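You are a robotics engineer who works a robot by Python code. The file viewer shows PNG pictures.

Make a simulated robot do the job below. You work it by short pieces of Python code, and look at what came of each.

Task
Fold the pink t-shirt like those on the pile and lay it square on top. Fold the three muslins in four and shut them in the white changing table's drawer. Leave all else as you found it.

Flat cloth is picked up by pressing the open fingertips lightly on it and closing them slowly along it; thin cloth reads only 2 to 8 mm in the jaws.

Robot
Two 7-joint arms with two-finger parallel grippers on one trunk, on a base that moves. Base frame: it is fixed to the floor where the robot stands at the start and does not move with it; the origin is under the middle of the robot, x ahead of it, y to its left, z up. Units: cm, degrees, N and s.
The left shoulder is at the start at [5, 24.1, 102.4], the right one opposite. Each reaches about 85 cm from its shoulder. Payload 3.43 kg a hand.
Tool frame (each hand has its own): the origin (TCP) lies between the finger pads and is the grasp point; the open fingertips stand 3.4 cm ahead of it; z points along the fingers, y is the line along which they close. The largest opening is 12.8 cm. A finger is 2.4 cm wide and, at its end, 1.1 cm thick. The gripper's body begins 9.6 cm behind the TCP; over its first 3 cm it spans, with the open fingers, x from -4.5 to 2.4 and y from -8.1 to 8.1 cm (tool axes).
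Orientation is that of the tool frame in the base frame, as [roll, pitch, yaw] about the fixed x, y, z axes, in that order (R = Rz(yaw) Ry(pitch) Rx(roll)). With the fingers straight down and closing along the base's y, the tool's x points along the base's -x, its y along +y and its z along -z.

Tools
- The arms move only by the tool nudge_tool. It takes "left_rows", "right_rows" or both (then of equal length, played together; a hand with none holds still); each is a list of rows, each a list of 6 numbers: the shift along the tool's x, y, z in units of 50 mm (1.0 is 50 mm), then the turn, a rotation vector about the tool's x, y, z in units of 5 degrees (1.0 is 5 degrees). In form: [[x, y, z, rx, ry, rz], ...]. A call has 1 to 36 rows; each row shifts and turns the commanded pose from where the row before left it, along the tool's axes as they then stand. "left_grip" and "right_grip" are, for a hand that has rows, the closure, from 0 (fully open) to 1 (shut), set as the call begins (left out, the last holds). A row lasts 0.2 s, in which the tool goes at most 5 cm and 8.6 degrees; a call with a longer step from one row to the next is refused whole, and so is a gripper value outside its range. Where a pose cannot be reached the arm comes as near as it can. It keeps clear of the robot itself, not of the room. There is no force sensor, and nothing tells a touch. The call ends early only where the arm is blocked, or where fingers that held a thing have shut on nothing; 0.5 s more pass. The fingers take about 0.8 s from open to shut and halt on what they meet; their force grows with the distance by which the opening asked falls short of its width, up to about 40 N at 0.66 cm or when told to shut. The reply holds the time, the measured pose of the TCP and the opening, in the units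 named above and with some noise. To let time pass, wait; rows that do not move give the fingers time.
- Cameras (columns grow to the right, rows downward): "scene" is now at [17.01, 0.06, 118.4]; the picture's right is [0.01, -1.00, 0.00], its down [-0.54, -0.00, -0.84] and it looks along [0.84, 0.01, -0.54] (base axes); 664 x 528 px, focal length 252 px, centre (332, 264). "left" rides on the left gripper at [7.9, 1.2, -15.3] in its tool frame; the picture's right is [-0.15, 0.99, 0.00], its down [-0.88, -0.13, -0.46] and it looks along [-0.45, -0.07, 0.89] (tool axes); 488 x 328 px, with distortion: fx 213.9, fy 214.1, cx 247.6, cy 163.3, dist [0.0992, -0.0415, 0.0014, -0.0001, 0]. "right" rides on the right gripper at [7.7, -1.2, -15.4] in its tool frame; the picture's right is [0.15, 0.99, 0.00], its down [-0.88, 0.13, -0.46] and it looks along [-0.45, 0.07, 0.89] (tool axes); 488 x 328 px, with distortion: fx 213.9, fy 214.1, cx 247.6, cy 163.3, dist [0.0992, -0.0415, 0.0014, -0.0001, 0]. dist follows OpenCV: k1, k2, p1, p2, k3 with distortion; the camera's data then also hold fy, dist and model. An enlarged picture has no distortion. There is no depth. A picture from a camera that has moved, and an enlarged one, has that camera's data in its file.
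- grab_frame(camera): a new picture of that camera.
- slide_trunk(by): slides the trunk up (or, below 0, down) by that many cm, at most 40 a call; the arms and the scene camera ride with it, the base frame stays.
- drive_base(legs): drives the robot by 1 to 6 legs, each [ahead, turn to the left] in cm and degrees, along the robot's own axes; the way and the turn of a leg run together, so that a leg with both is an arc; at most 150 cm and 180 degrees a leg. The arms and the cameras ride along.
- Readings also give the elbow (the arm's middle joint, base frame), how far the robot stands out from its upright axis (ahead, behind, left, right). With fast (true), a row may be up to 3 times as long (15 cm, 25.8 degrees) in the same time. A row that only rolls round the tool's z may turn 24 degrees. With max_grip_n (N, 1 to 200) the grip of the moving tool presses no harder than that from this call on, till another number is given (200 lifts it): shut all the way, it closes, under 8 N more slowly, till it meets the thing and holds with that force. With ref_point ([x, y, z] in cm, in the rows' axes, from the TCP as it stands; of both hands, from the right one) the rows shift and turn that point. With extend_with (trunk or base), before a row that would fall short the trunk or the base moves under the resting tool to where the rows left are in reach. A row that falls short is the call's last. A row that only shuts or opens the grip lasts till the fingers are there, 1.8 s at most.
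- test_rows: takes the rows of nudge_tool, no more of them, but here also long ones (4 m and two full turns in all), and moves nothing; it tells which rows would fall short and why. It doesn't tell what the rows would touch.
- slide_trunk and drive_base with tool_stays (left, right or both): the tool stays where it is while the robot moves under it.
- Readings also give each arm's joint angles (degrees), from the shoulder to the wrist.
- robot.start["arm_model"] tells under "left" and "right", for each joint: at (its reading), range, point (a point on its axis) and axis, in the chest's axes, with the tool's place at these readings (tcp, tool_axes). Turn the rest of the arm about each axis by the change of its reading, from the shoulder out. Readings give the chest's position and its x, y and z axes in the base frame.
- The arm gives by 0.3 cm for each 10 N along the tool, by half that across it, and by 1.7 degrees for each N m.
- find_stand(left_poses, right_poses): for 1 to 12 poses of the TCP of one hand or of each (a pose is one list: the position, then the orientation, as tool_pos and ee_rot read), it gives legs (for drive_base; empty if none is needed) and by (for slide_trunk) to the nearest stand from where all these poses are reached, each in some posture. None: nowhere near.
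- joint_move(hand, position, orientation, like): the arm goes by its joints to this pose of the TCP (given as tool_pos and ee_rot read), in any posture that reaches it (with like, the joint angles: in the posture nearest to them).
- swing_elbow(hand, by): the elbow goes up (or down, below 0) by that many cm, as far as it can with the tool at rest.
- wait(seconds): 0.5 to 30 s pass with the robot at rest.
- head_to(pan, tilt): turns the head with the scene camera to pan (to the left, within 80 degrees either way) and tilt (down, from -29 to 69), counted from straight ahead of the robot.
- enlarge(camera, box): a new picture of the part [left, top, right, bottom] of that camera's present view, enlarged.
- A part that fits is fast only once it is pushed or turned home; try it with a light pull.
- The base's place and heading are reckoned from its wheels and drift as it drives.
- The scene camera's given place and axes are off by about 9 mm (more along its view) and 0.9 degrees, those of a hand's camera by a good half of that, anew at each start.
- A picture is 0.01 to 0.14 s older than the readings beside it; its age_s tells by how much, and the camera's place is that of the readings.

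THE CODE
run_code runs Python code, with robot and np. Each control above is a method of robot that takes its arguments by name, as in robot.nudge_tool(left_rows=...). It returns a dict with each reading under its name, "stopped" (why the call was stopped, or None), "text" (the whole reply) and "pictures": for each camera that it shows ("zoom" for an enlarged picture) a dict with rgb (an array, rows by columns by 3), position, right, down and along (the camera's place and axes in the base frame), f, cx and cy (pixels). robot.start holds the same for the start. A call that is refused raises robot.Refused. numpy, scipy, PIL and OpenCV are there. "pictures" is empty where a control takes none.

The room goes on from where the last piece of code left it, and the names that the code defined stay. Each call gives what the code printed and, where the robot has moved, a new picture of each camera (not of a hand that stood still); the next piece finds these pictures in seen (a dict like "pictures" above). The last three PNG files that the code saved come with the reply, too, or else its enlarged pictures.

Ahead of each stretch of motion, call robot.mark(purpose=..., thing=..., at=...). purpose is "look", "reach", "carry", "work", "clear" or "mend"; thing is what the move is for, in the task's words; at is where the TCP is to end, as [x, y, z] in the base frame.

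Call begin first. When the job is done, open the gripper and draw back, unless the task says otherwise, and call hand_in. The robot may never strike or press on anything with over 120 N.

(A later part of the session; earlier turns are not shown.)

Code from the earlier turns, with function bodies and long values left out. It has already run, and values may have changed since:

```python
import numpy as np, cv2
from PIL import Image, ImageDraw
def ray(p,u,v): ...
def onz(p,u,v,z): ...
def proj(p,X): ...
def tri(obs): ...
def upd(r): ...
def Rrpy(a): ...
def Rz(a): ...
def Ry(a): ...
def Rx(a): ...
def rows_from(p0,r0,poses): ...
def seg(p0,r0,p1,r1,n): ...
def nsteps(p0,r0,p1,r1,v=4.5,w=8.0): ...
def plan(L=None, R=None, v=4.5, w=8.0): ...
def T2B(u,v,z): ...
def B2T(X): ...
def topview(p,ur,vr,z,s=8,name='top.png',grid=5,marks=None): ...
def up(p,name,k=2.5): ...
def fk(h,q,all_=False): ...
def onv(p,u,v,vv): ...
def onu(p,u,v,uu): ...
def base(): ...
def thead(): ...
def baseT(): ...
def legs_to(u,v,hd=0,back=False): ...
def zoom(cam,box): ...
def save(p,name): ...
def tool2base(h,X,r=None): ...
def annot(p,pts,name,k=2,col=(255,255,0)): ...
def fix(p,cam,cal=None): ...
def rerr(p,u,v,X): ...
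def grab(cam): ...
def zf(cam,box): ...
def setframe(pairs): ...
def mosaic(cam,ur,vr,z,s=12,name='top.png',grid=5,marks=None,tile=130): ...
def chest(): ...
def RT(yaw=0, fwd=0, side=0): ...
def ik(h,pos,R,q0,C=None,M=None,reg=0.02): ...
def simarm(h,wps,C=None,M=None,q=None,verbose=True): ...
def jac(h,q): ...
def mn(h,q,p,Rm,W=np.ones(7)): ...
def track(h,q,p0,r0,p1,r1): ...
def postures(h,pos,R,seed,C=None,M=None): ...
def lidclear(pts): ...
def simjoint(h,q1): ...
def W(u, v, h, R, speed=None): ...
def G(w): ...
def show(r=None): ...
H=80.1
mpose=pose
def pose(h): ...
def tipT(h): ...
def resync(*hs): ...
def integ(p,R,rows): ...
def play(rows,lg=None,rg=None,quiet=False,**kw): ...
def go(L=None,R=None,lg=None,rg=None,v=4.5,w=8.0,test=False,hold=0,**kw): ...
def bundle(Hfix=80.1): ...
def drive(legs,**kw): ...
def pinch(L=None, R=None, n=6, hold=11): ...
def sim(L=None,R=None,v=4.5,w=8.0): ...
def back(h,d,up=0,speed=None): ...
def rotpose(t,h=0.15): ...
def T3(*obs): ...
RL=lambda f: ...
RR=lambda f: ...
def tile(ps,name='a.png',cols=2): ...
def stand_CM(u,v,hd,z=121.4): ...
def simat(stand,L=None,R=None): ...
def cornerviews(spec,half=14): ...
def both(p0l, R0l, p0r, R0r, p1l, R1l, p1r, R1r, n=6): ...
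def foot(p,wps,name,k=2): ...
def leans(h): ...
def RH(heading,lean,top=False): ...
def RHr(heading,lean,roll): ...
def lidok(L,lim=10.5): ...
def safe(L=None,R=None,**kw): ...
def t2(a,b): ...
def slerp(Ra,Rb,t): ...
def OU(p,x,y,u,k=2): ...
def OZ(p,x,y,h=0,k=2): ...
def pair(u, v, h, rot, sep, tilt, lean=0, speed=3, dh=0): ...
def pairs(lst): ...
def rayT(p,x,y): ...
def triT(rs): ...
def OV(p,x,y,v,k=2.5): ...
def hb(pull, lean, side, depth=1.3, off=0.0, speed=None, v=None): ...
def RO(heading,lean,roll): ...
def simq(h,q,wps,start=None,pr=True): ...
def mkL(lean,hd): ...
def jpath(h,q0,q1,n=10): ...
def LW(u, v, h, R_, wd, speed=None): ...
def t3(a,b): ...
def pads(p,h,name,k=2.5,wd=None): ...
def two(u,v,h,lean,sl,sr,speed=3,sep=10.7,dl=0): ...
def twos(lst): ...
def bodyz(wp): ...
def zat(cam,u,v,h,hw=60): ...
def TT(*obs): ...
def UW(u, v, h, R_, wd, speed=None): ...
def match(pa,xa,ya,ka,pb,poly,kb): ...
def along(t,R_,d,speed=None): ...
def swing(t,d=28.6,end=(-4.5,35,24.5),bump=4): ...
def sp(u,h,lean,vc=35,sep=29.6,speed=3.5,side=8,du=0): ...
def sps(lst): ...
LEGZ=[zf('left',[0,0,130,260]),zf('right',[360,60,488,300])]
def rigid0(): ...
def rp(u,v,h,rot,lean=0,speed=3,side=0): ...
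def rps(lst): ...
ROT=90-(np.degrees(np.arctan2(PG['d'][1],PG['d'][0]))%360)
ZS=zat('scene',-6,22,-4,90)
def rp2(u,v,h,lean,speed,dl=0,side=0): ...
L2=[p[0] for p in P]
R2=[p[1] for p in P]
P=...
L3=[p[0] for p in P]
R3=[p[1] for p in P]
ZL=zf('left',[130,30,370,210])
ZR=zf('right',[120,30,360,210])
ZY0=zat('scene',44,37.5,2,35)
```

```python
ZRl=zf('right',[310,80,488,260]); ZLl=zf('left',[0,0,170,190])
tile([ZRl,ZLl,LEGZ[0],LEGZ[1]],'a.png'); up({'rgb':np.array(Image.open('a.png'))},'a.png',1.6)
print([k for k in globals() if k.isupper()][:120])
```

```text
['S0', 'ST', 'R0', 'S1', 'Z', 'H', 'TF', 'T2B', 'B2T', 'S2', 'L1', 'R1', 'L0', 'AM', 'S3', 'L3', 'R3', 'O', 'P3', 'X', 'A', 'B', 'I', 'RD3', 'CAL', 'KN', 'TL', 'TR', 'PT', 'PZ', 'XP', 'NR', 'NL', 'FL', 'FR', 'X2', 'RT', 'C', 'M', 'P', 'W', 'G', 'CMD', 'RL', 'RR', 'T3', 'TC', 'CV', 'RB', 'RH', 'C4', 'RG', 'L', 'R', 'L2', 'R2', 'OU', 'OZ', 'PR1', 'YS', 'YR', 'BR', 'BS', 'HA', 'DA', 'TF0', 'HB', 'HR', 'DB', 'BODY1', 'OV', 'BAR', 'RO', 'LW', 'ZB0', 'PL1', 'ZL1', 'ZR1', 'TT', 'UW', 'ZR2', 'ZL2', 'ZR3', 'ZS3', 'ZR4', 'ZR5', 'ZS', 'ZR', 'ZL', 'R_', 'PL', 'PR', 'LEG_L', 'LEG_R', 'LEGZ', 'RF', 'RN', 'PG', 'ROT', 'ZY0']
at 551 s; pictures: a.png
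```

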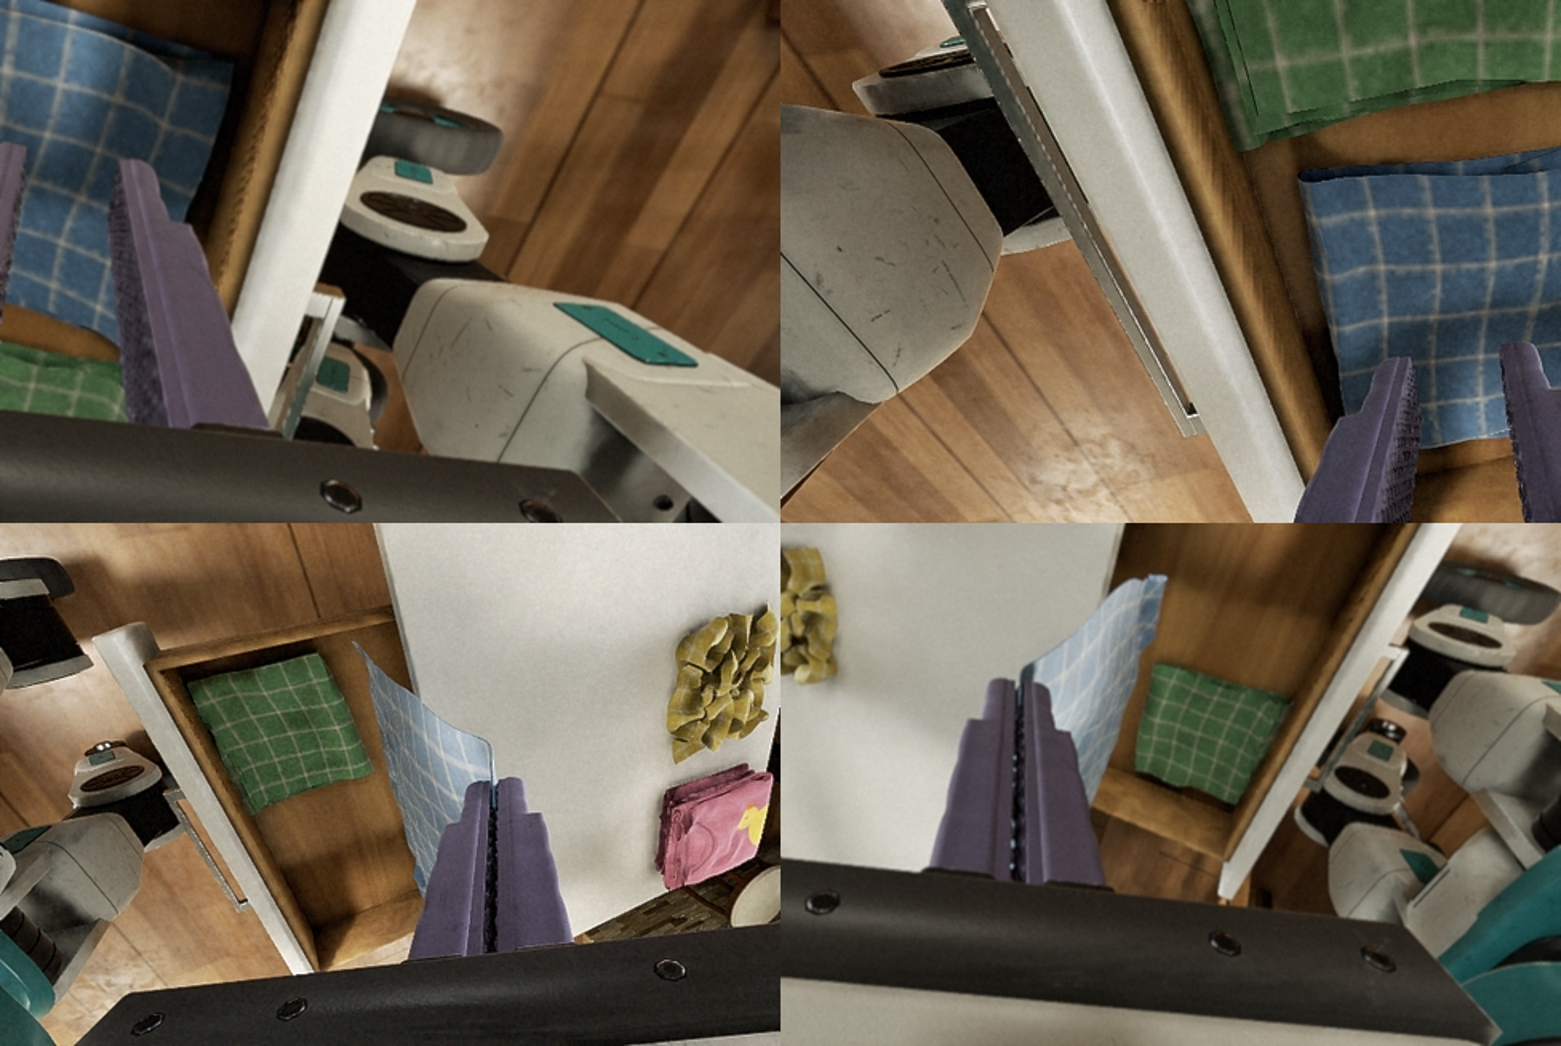

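```python
bu,bv=baseT()[0]
def rel(x): return (np.array([x[0][0]-bu,x[0][1]-bv,x[0][2]+H]).round(1),x[1])
print('knee disc',rel(TT((ZRl,412,211,1.6),(LEGZ[1],683,111,1.6))))
print('shin label',rel(TT((ZRl,413,170,1.6),(LEGZ[1],698,92,1.6))))
print('wheel hub',rel(TT((ZRl,440,120,1.6),(LEGZ[1],720,60,1.6))))
print('thigh front low',rel(TT((ZRl,394,352,1.6),(LEGZ[1],650,190,1.6))),rel(TT((ZRl,425,280,1.6),(LEGZ[1],672,150,1.6))))
print('thigh label',rel(TT((ZRl,556,305,1.6),(LEGZ[1],758,170,1.6))))
print('bracket',rel(TT((ZRl,588,363,1.6),(LEGZ[1],735,222,1.6))))
```

```text
knee disc (array([  7. , -18.7,  44. ]), 0.05)
shin label (array([ -0.2, -17.8,  23.1]), 0.16)
wheel hub (array([  1.6, -24.1,  28.9]), 0.32)
thigh front low (array([  8.2, -10.4,  53.5]), 0.02) (array([  8.2, -16. ,  52.7]), 0.43)
thigh label (array([  1. , -17.2,  55.5]), 0.43)
bracket (array([  0.7, -13.7,  59.5]), 2.13)
at 551 s; pictures: none, as the robot has not moved
```

```python
for nm,(x,y) in dict(D=(1207,895),rb=(985,915),crest=(977,783),re=(1102,675),mid=(850,957),r2=(378,797),l1=(300,897),l2=(195,840),l3=(113,635)).items():
    print(nm,[OZ(ZY0,x,y,h).tolist() for h in (0.3,1,2.5)])
RY=RO(5,63,180); LY=RO(-18,60,180)
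Rs=[W(-12,20,8,RO(0,22,100),4),W(2,23,17,RO(3,45,140),4),W(16,26,19,RO(5,58,180),4)]
Ls=[W(-13,36,8,RT(265,20,-15),4),W(-1,46,17,RO(-18,42,230),4),W(12,50,21,RO(-18,55,185),4)]
sim(Ls,Rs); print(safe(Ls,Rs))
z0=chest()[0][2]
dn=lambda wps:[(w[0]-[0,0,10],)+tuple(w[1:]) for w in wps]
simat((bu,bv,0,z0-10),dn(Ls)+[W(30,45,0.6,LY)],dn(Rs)+[W(29,28.6,4,RY),W(37.8,29.6,1.1,RY),W(8,21,1.1,RO(0,50,180))])
```

```text
D [[36.3, 27.9], [35.4, 28.2], [33.5, 28.7]]
rb [[35.3, 31.9], [34.5, 32.1], [32.6, 32.5]]
crest [[39.1, 31.8], [38.2, 32.0], [36.2, 32.4]]
re [[42.6, 29.3], [41.7, 29.5], [39.6, 30.0]]
mid [[33.9, 34.3], [33.1, 34.5], [31.2, 34.8]]
r2 [[37.5, 42.7], [36.6, 42.7], [34.6, 42.8]]
l1 [[34.5, 44.0], [33.6, 44.0], [31.8, 44.1]]
l2 [[35.9, 45.9], [35.0, 45.9], [33.1, 45.9]]
l3 [[41.8, 47.7], [40.8, 47.7], [38.8, 47.7]]
l [-14.1  36.9  91.2] q [ 58   8 -83 118  40 -95   2] err 0.0 elbow [-17.  72. 105.] wrist [-22.  43. 113.] lid 32.6
l [-3.2 46.7 99.6] q [ 81  26 -91 127  39 -86 -46] err 0.0 elbow [-15.  81. 117.] wrist [-18.  52. 117.] lid 23.0
l [  9.4  50.9 103.1] q [  93   34 -103  114   32  -60  -92] err 0.0 elbow [-16.  85. 122.] wrist [ -9.  57. 117.] lid 20.8
r [-13.3  20.   91.3] q [  82   72 -104  143   49  -74  -21] err 0.9 elbow [-31.  -8. 119.] wrist [-21.  20. 113.] 
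r [-0.4 22.9 99.5] q [  90   64 -103  137   36  -70  -58] err 0.7 elbow [-27.  -6. 121.] wrist [-17.  22. 116.] 
r [ 13.1  25.7 100.9] q [  94   49 -110  113   23  -55  -91] err 0.0 elbow [-21.  -1. 122.] wrist [ -7.  24. 113.] 
17 rows: right hand would fall short: row 3 (row 3: joint 4 at its end (1 is at the shoulder); short by 0.7 cm and 1.0 degrees; another posture of the arm reaches the last pose; with extend_with the robot looks for a place from which the rows are in reach)
False
l [-14.1  36.9  81.2] q [ 58   8 -83 118  40 -95   2] err 0.0 elbow(rob) [ 31.  26. -16.] wrist(rob) [26. -2. -9.] lid 34
l [-3.2 46.7 89.6] q [ 81  26 -91 127  39 -86 -46] err 0.0 elbow(rob) [33. 36. -4.] wrist(rob) [30.  6. -4.] lid 23
l [ 9.4 50.9 93.1] q [  93   34 -103  114   32  -61  -92] err 0.0 elbow(rob) [32. 40.  1.] wrist(rob) [39. 11. -5.] lid 18
l [27.2 45.9 82.4] q [  79    7 -107   54   26  -28 -101] err 0.0 elbow(rob) [35. 26. -6.] wrist(rob) [ 56.   7. -17.] lid 20
r [-13.3  20.   81.3] q [  82   72 -104  143   49  -73  -22] err 0.9 elbow(rob) [ 16. -53.  -2.] wrist(rob) [ 27. -25.  -9.] 
r [-0.4 22.9 89.5] q [  90   64 -103  136   36  -70  -58] err 0.7 elbow(rob) [ 20. -51.  -0.] wrist(rob) [ 31. -23.  -5.] 
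r [13.1 25.7 90.9] q [  94   49 -110  113   23  -55  -91] err 0.0 elbow(rob) [ 27. -46.   1.] wrist(rob) [ 41. -21.  -8.] 
r [26.  28.3 85.6] q [  84   30 -108   76   16  -38  -88] err 0.0 elbow(rob) [ 33. -38.  -4.] wrist(rob) [ 53. -19. -15.] 
r [34.8 29.3 82.7] q [  79    8 -114   31   36  -16 -101] err 0.0 elbow(rob) [ 35. -27.  -7.] wrist(rob) [ 62. -18. -18.] 
r [ 5.4 21.  83.4] q [  89   58 -115  122   19  -60  -86] err 0.0 elbow(rob) [ 23. -49.  -1.] wrist(rob) [ 35. -24. -13.]
at 551 s; pictures: scene
```

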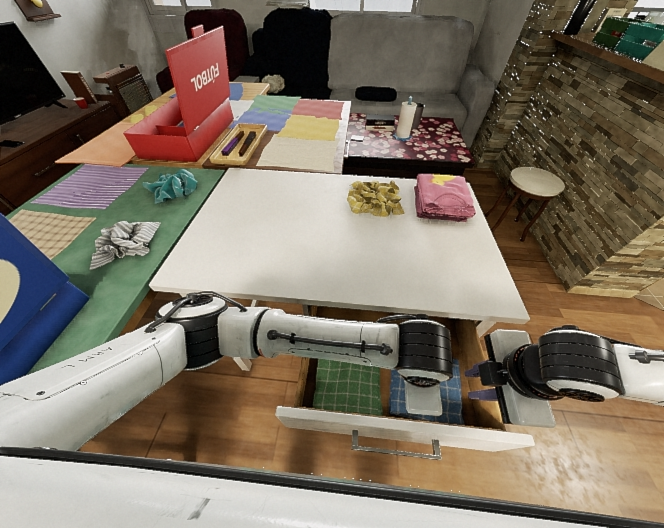

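```python
Rs=[W(-9,20,6,RO(0,17,100),4),W(4,23,16,RO(3,40,140),4),W(18,26,18,RO(5,58,180),4)]
Ls=[W(-10,36,7,RT(265,18,-15),4),W(1,46,16,RO(-18,40,230),4),W(14,50,20,RO(-18,55,185),4)]
if safe(Ls,Rs):
    robot.mark(purpose='reach',thing='yellow muslin',at=list(map(float,W(37.8,29.6,1.1,RY)[0])))
    go(Ls,Rs,lg=G(1.2),rg=G(1.2))
    r=upd(robot.slide_trunk(by=-10)); resync(); show(r); print(chest()[0])
    Rs=[W(29.5,28.4,5,RY,3.5)]; Ls=[W(24,47,7,LY,3.5)]
    if safe(Ls,Rs):
        go(Ls,Rs)
        ZR=zat('right',37,31,1,60); ZL=zat('left',37,44,1,70); up(ZR,'a.png',2.4); up(ZL,'b.png',2.4)
```

```text
17 rows: every row is in reach
t 555.3 stopped None
  left tip [14.09 50.02 20.07] w 1.2 q [  90   33 -102  109   31  -58  -95] elbow [-16.  85. 122.]
  right tip [18.04 26.02 17.98] w 1.2 q [  95   46 -114  108   22  -51  -88] elbow [-20.   0. 123.]
t 557.0 stopped None
  left tip [14.06 50.04 10.09] w 1.2 q [  91   33 -102  109   31  -58  -95] elbow [-16.  85. 112.]
  right tip [18.02 26.    8.02] w 1.2 q [  96   46 -115  108   23  -51  -88] elbow [-20.   0. 113.]
[ 14.71  21.33 111.68]
4 rows: every row is in reach
t 558.3 stopped None
  left tip [23.97 46.92  6.99] w 1.2 q [  85   21 -103   82   25  -43 -100] elbow [-13.  79. 109.]
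  right tip [29.46 28.39  4.96] w 1.2 q [  86   29 -112   76   18  -38  -87] elbow [-15.   8. 109.]
at 558 s; pictures: scene, right, left, a.png, b.png
```

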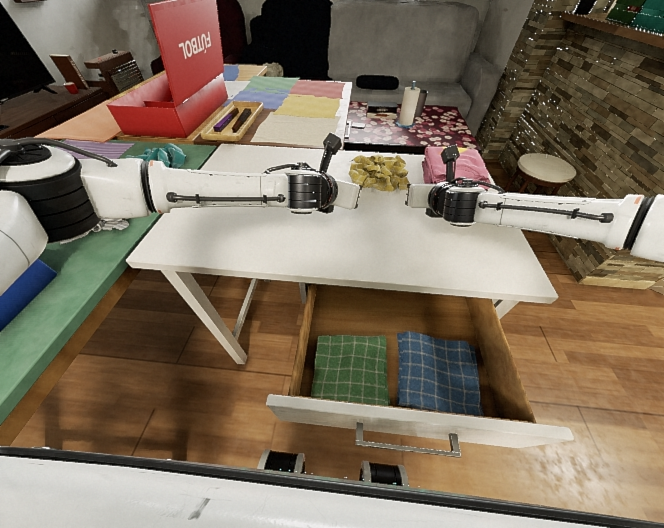

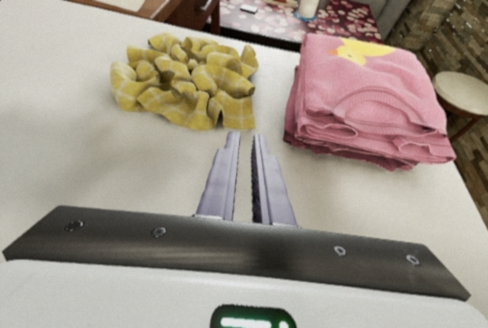

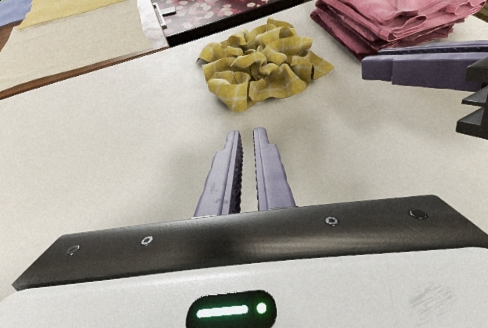

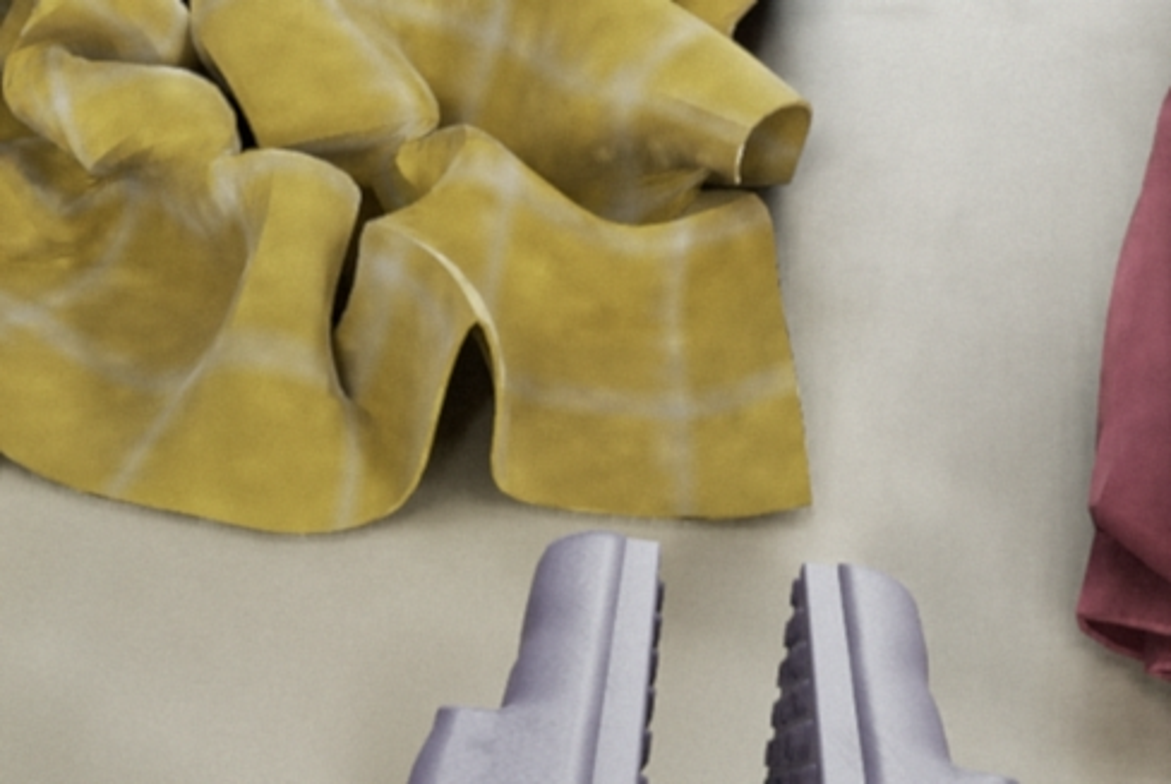

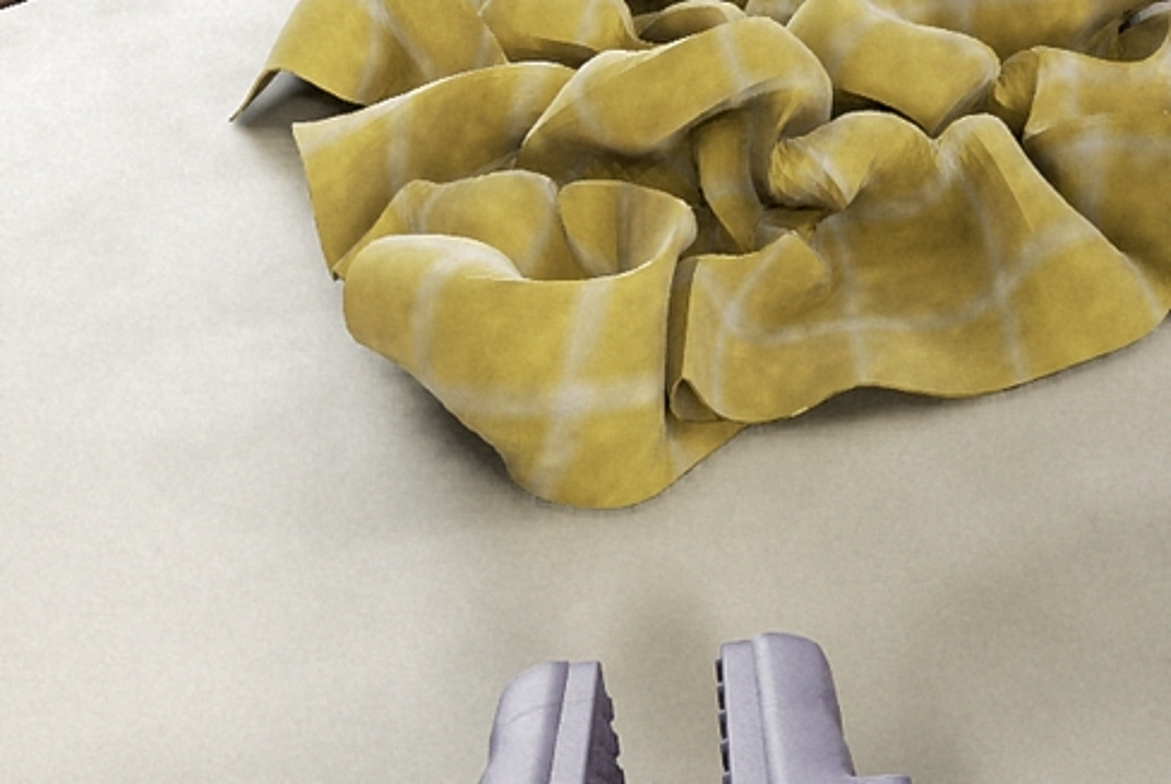

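```python
for nm,a,b in [('D',(809,506),(1207,895)),('rb',(505,492),(985,915)),('crest',(476,322),(977,783)),('re',(762,195),(1102,675)),('x',(678,410),(1078,845)),('e1',(683,518),(1112,915)),('e2',(793,372),(1165,805))]:
    print(nm,TT((ZR,*a,2.4),(ZY0,*b,2)))
PS=grab('scene'); print('panel corners',OZ(PS,267,395,-2.9,1),OZ(PS,570,428,-2.9,1),'table NL/NR',OZ(PS,127,263,0,1),OZ(PS,557,296,0,1))
up(zat('left',37,29,0.5,30),'a.png',2)
```

```text
D (array([37.03, 27.71, -0.27]), 0.04)
rb (array([36.1 , 31.74, -0.28]), 0.01)
crest (array([36.56, 32.32,  2.17]), 0.03)
re (array([42.91, 29.25,  0.11]), 0.0)
x (array([38.89, 29.78, -0.77]), 0.01)
e1 (array([36.61, 29.37, -0.54]), 0.04)
e2 (array([39.59, 28.26, -0.26]), 0.01)
panel corners [-23.7  57.8] [-23.6   8.6] table NL/NR [-0.7 95.8] [0.2 1.7]
at 558 s; pictures: a.png
```

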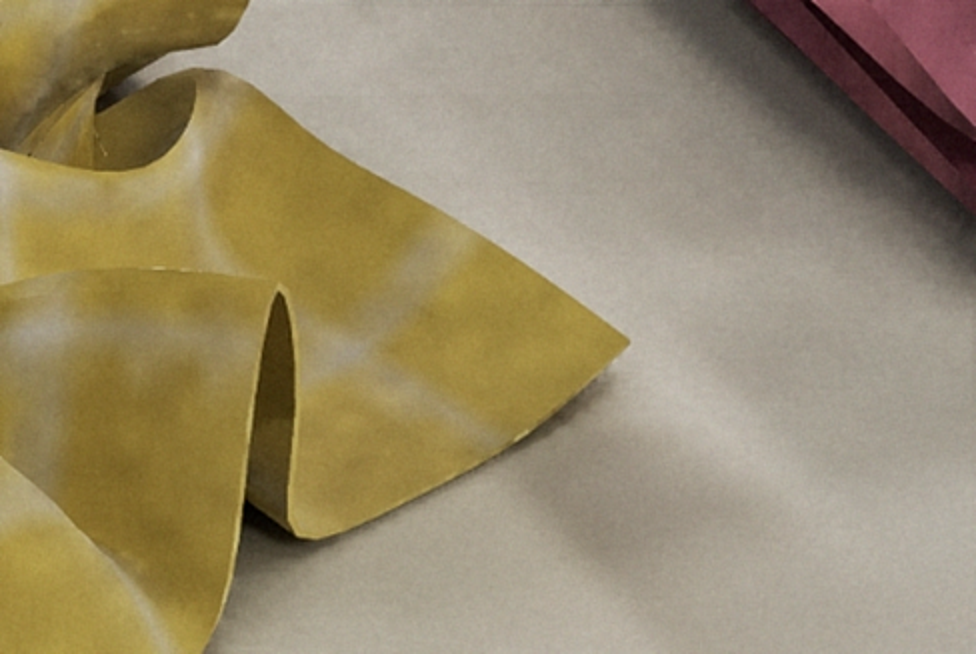

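```python
ZLd=zat('left',37,29,0.5,30)
for nm,a,b in [('D',(809,506),(630,342)),('rb',(505,492),(308,538)),('crest',(476,322),(280,284)),('x',(678,410),(350,355)),('e1',(683,518),(500,447)),('e2',(793,372),(470,230))]:
    print(nm,TT((ZR,*a,2.4),(ZLd,*b,2)),OZ(ZR,*a,0.2,2.4))
def CW(u,v,h,R_,speed=None):
    # waypoint given by the lowest corner of the fingertips (closing axis level)
    x=R_.apply([1,0,0]); x=x if x[2]>0 else -x
    t=B2T(T2B(u,v,H+h)+x*1.2); return W(t[0],t[1],t[2]-H,R_,speed)
```

```text
D (array([36.51, 27.7 ,  0.15]), 0.03) [36.5 27.7]
rb (array([35.74, 31.68,  0.  ]), 0.06) [35.6 31.7]
crest (array([35.98, 32.21,  2.62]), 0.01) [38.7 32.7]
x (array([38.13, 29.73, -0.16]), 0.06) [37.8 29.7]
e1 (array([36.12, 29.33, -0.16]), 0.04) [35.8 29.3]
e2 (array([38.54, 28.26,  0.5 ]), 0.11) [39.1 28.3]
at 558 s; pictures: 1120_zoom.png
```

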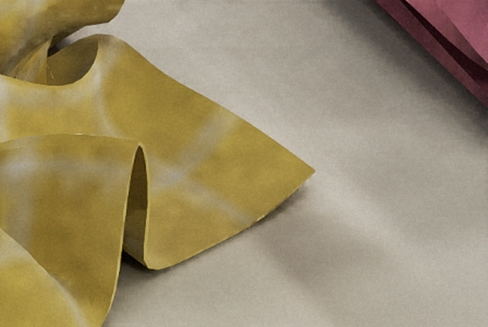

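```python
RY=RO(7,63,180)
Rs=[CW(37.0,29.5,1.6,RY,3),CW(38.0,29.6,-0.1,RY,0.7)]
if safe(None,Rs):
    go(None,Rs,rg=1)
    p_,R_=mpose('right'); print('corner h',min(B2T(p_+R_.apply([x,0,3.4]))[2] for x in(-1.2,1.2))-H)
    up(zat('left',37,29,0.5,40),'a.png',2); up(zat('right',37,30,0.5,60),'b.png',2)
```

```text
6 rows: every row is in reach
t 560.1 stopped None
  left tip [24.   46.95  6.97] w 1.2 q [  85   21 -103   82   25  -42 -100] elbow [-13.  79. 109.]
  right tip [38.55 29.61  1.11] w 0.0 q [  79    4 -124   23   53   -9 -110] elbow [-13.  21. 104.]
corner h 0.04156495281368677
at 560 s; pictures: scene, right, a.png, b.png
```

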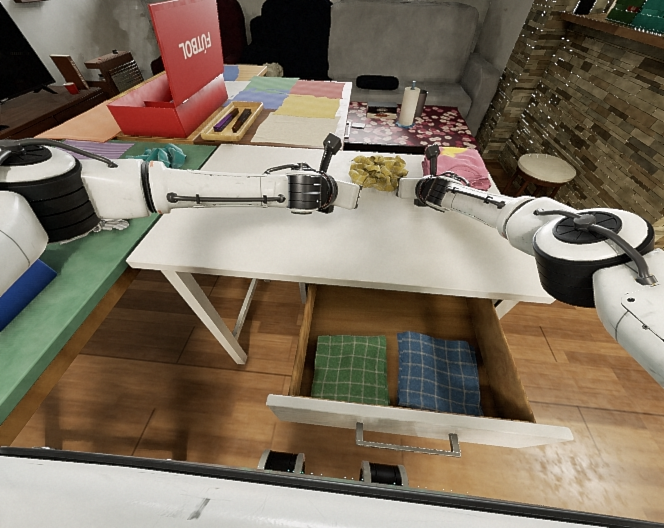

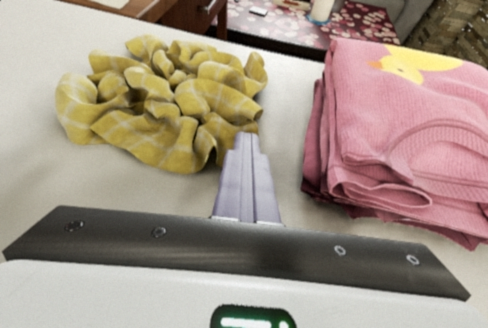

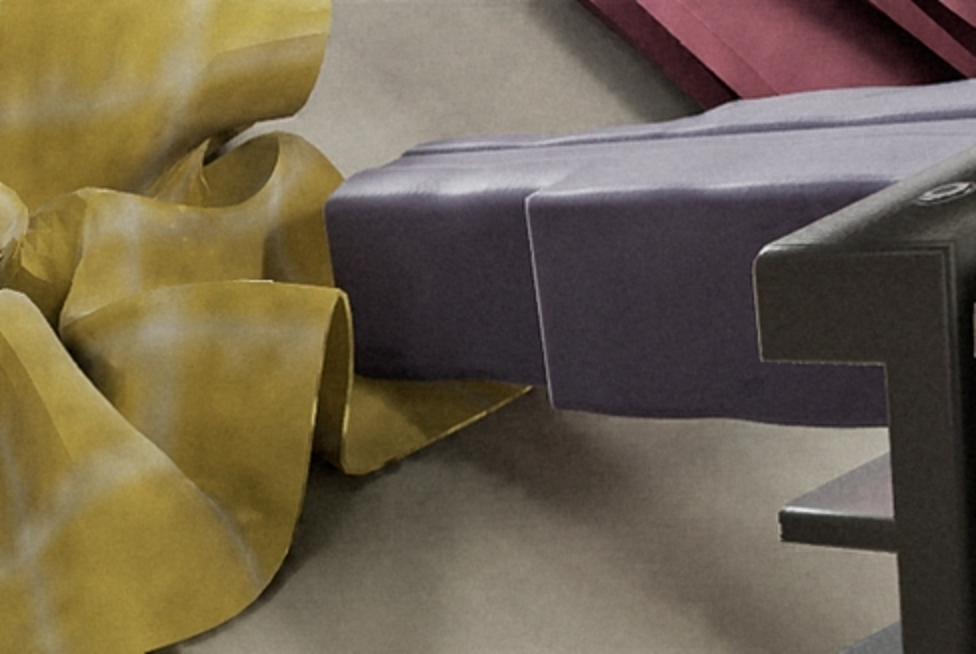

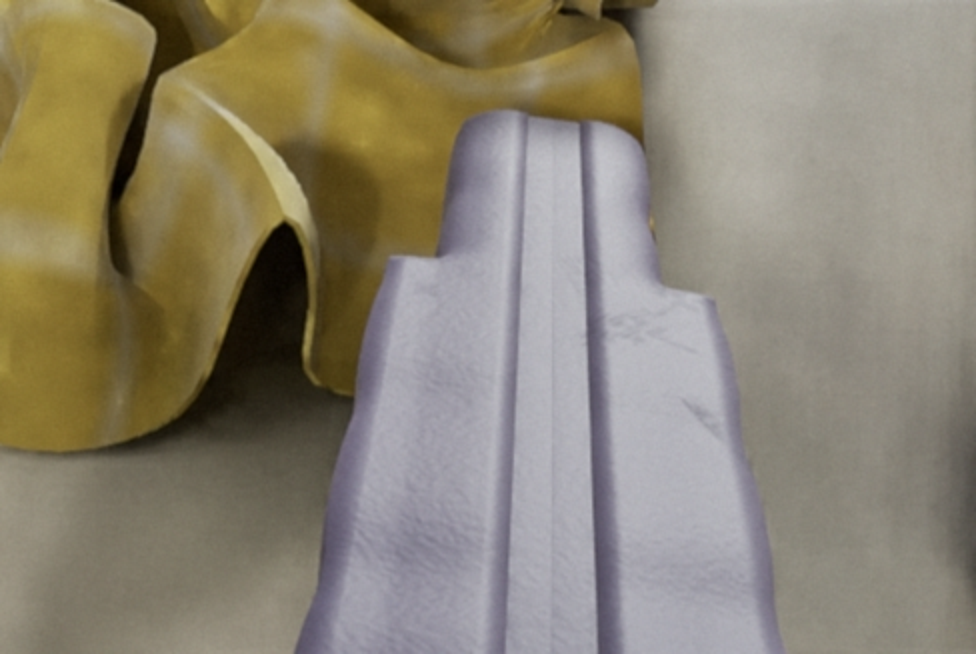

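```python
Rs=[CW(26,26.2,-0.12,RY,2.0)]
robot.mark(purpose='carry',thing='yellow muslin corner',at=list(map(float,CW(6,19,-0.1,RY)[0])))
go(None,Rs)
p_,R_=mpose('right'); print('corner h',min(B2T(p_+R_.apply([x,0,3.4]))[2] for x in(-1.2,1.2))-H)
up(grab('left'),'a.png',2.4); up(zat('right',30,29,0.5,130),'b.png',2.4)
```

```text
t 561.9 stopped None
  left tip [24.01 46.97  6.97] w 1.2 q [  85   21 -103   82   25  -42 -100] elbow [-13.  79. 109.]
  right tip [26.57 26.3   1.09] w 0.0 q [  79   36 -108   81    7  -37  -84] elbow [-17.   5. 106.]
corner h 0.015997433978938602
at 562 s; pictures: scene, right, a.png, b.png
```

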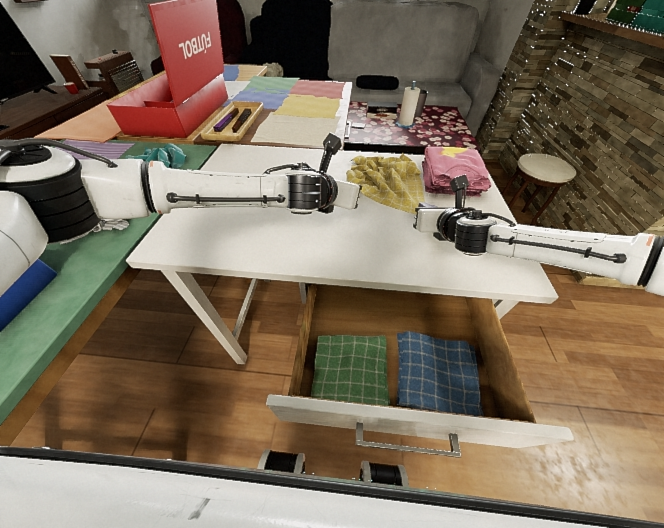

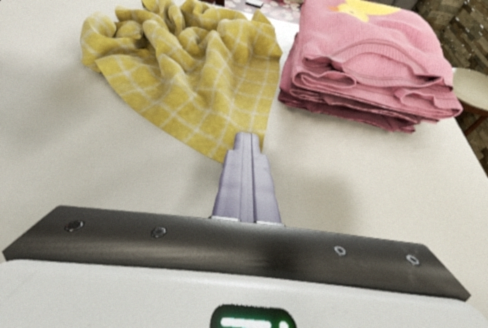

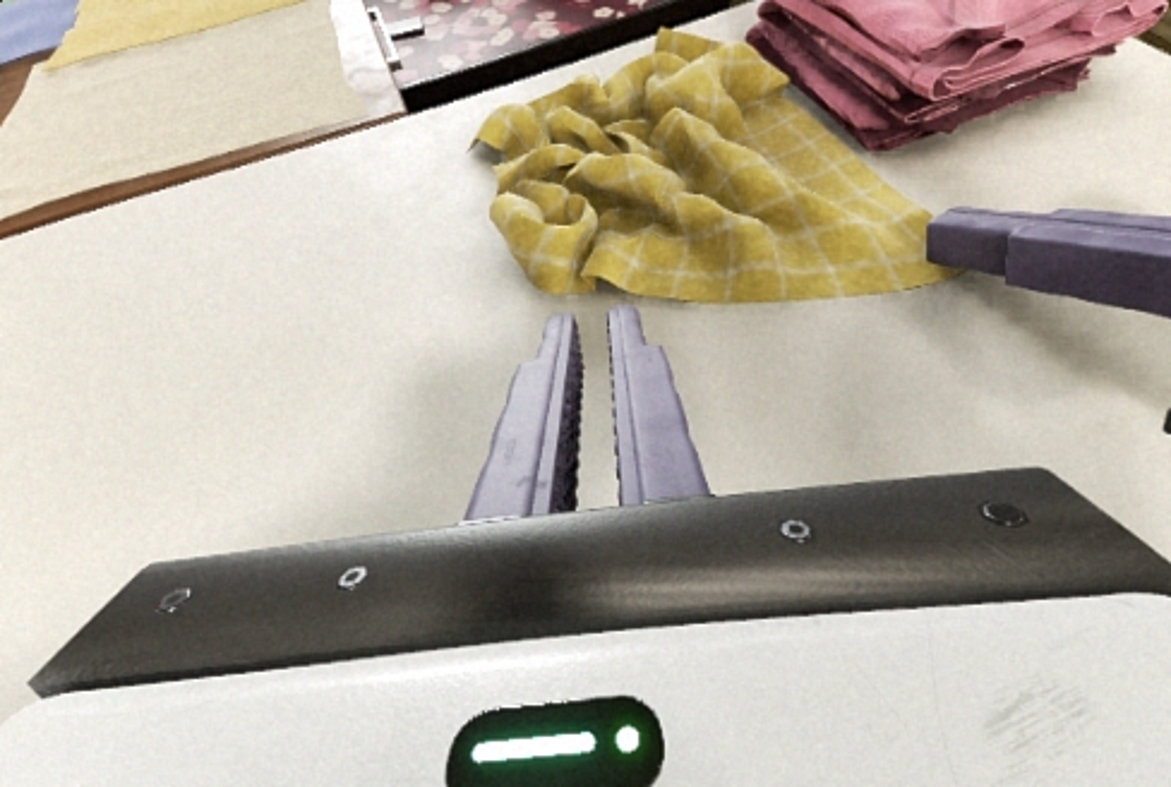

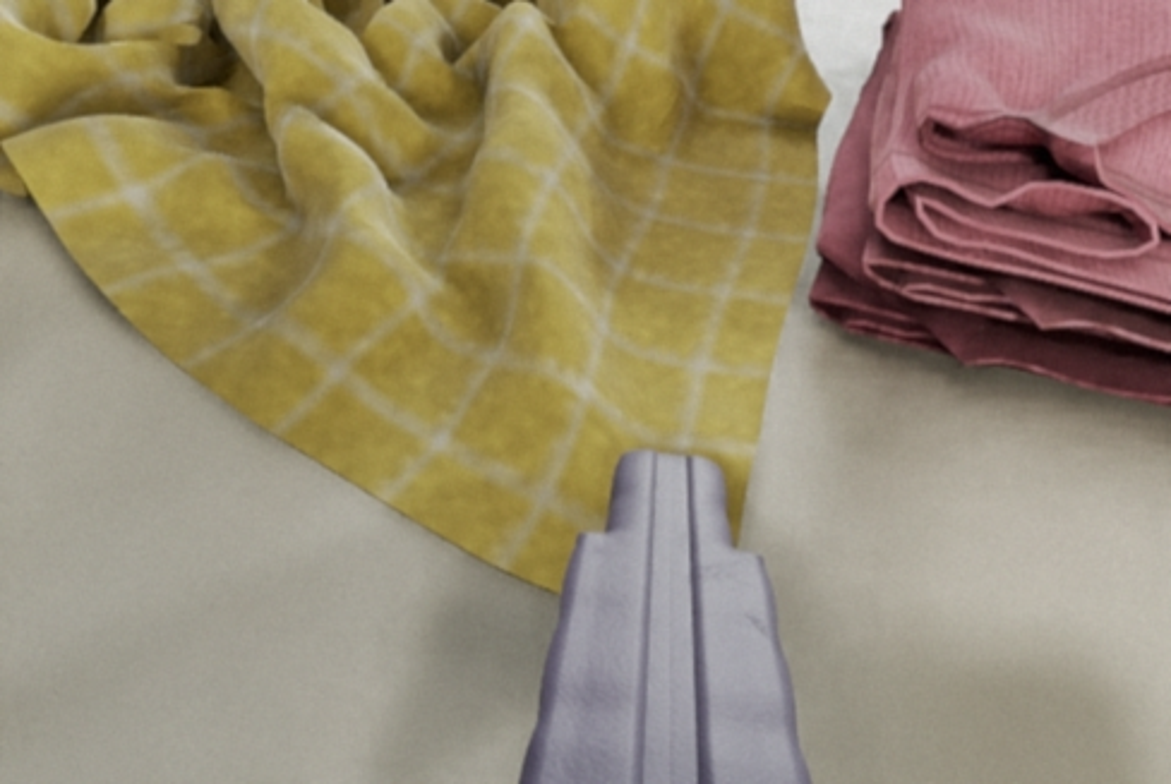

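```python
Rs=[CW(14,25.5,-0.12,RY,2.2),CW(4.5,23,-0.12,RY,2.0)]
Ls=[W(17,50,8,LY,2.2),W(10,52,9,LY,2.0)]
if safe(Ls,Rs):
    go(Ls,Rs)
    up(grab('left'),'a.png',2.4); up(grab('right'),'b.png',2.4); up(zat('scene',22,36,0,90),'c.png',2)
```

```text
11 rows: every row is in reach
t 564.6 stopped None
  left tip [10.05 52.06  8.96] w 1.2 q [  86   40 -104  121   16  -61  -91] elbow [-18.  88. 109.]
  right tip [ 5.12 23.14  1.07] w 0.0 q [  72   63 -112  129  -13  -61  -78] elbow [-28.  -6. 106.]
at 565 s; pictures: scene, right, left, a.png, b.png, c.png
```

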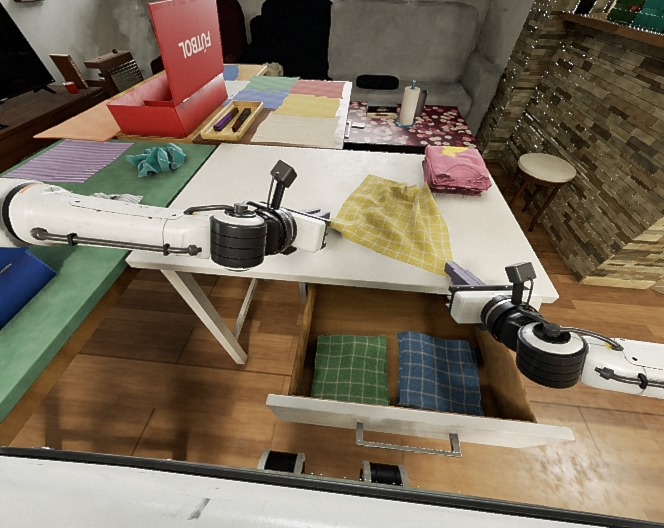

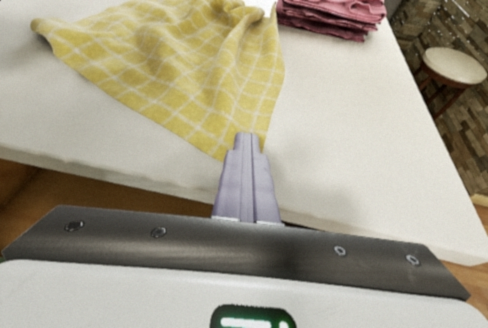

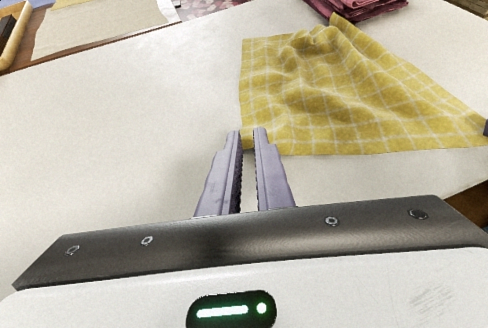

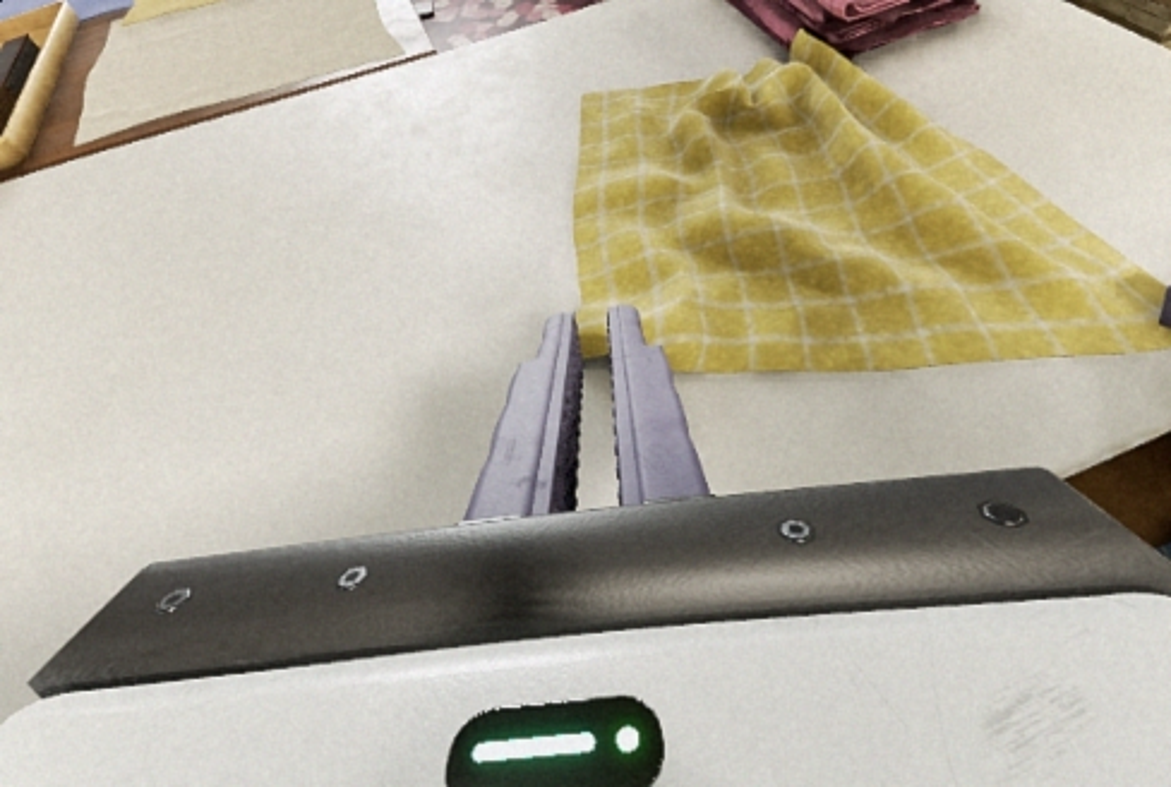

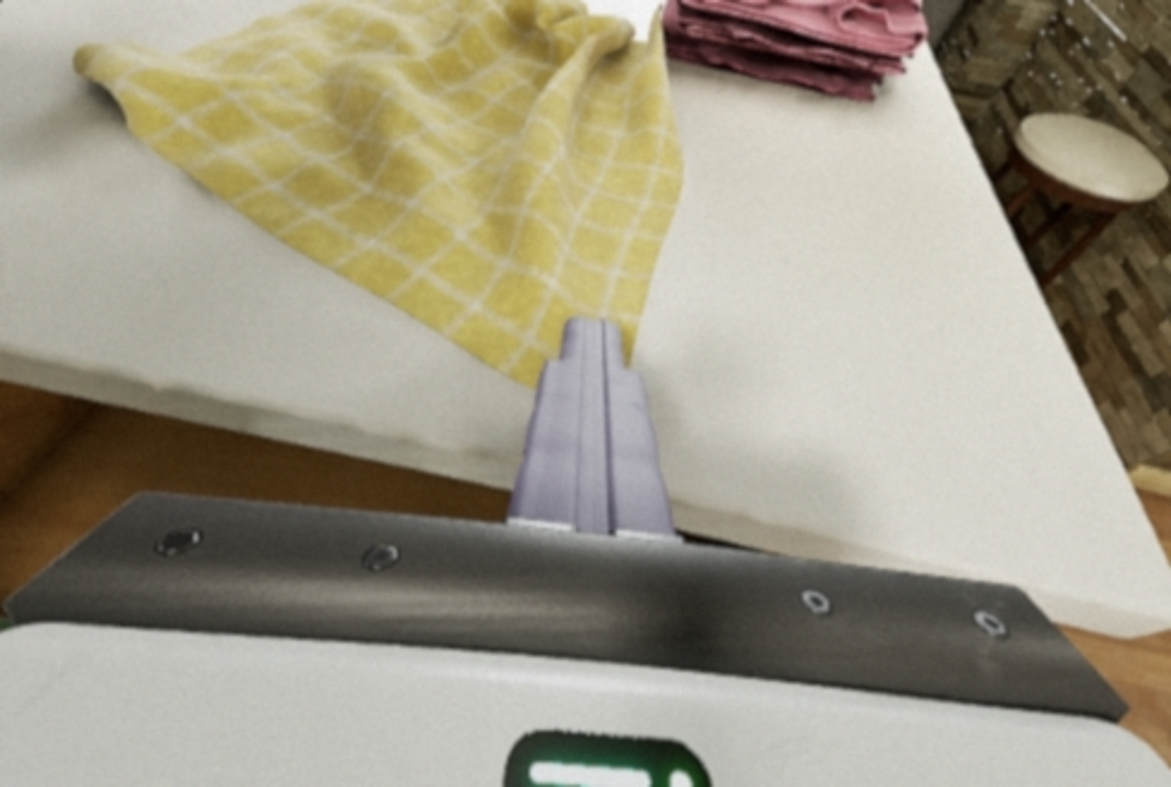

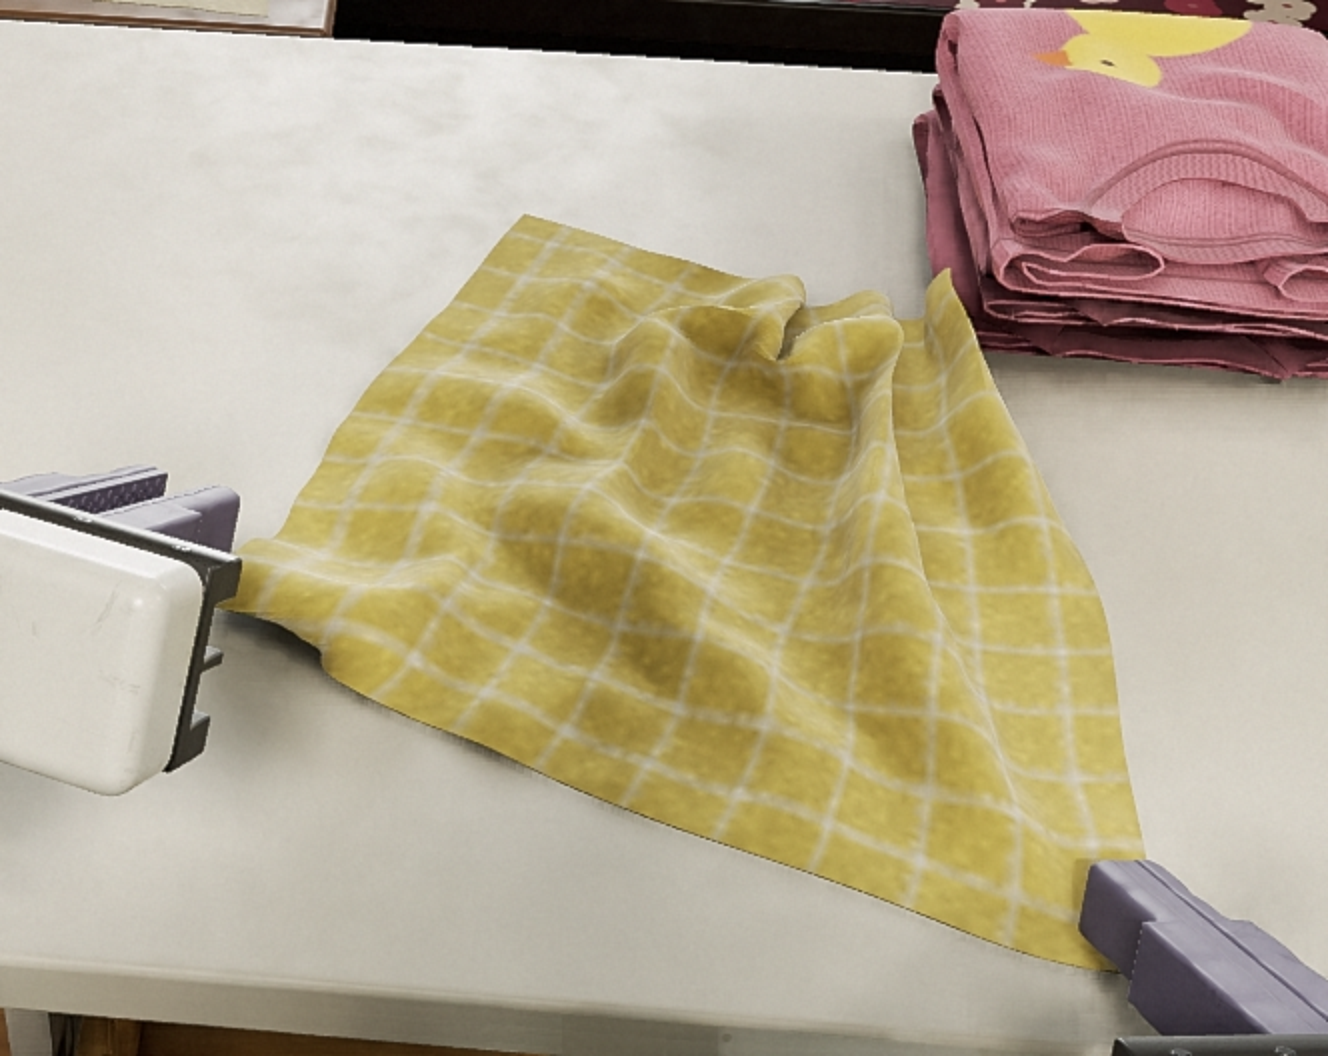

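```python
ZSy=zat('scene',22,36,0,90)
ZRa=zf('right',[15,5,85,55]); up(ZRa,'a.png',2.2)
ZLa=zf('left',[210,110,300,175]); up(ZLa,'b.png',2.2)
ZSa=zf('scene',[320,205,365,243]); up(ZSa,'c.png',1.6)
print([OZ(ZSy,x,y,h).tolist() for x,y,h in [(325,668,.2),(218,610,1),(250,540,1.5),(525,215,.2),(948,270,2),(1115,970,.2)]])
```

```text
[[13.2, 47.8], [14.8, 51.6], [18.0, 50.8], [42.6, 41.1], [37.4, 24.1], [2.8, 23.5]]
at 565 s; pictures: a.png, b.png, c.png
```

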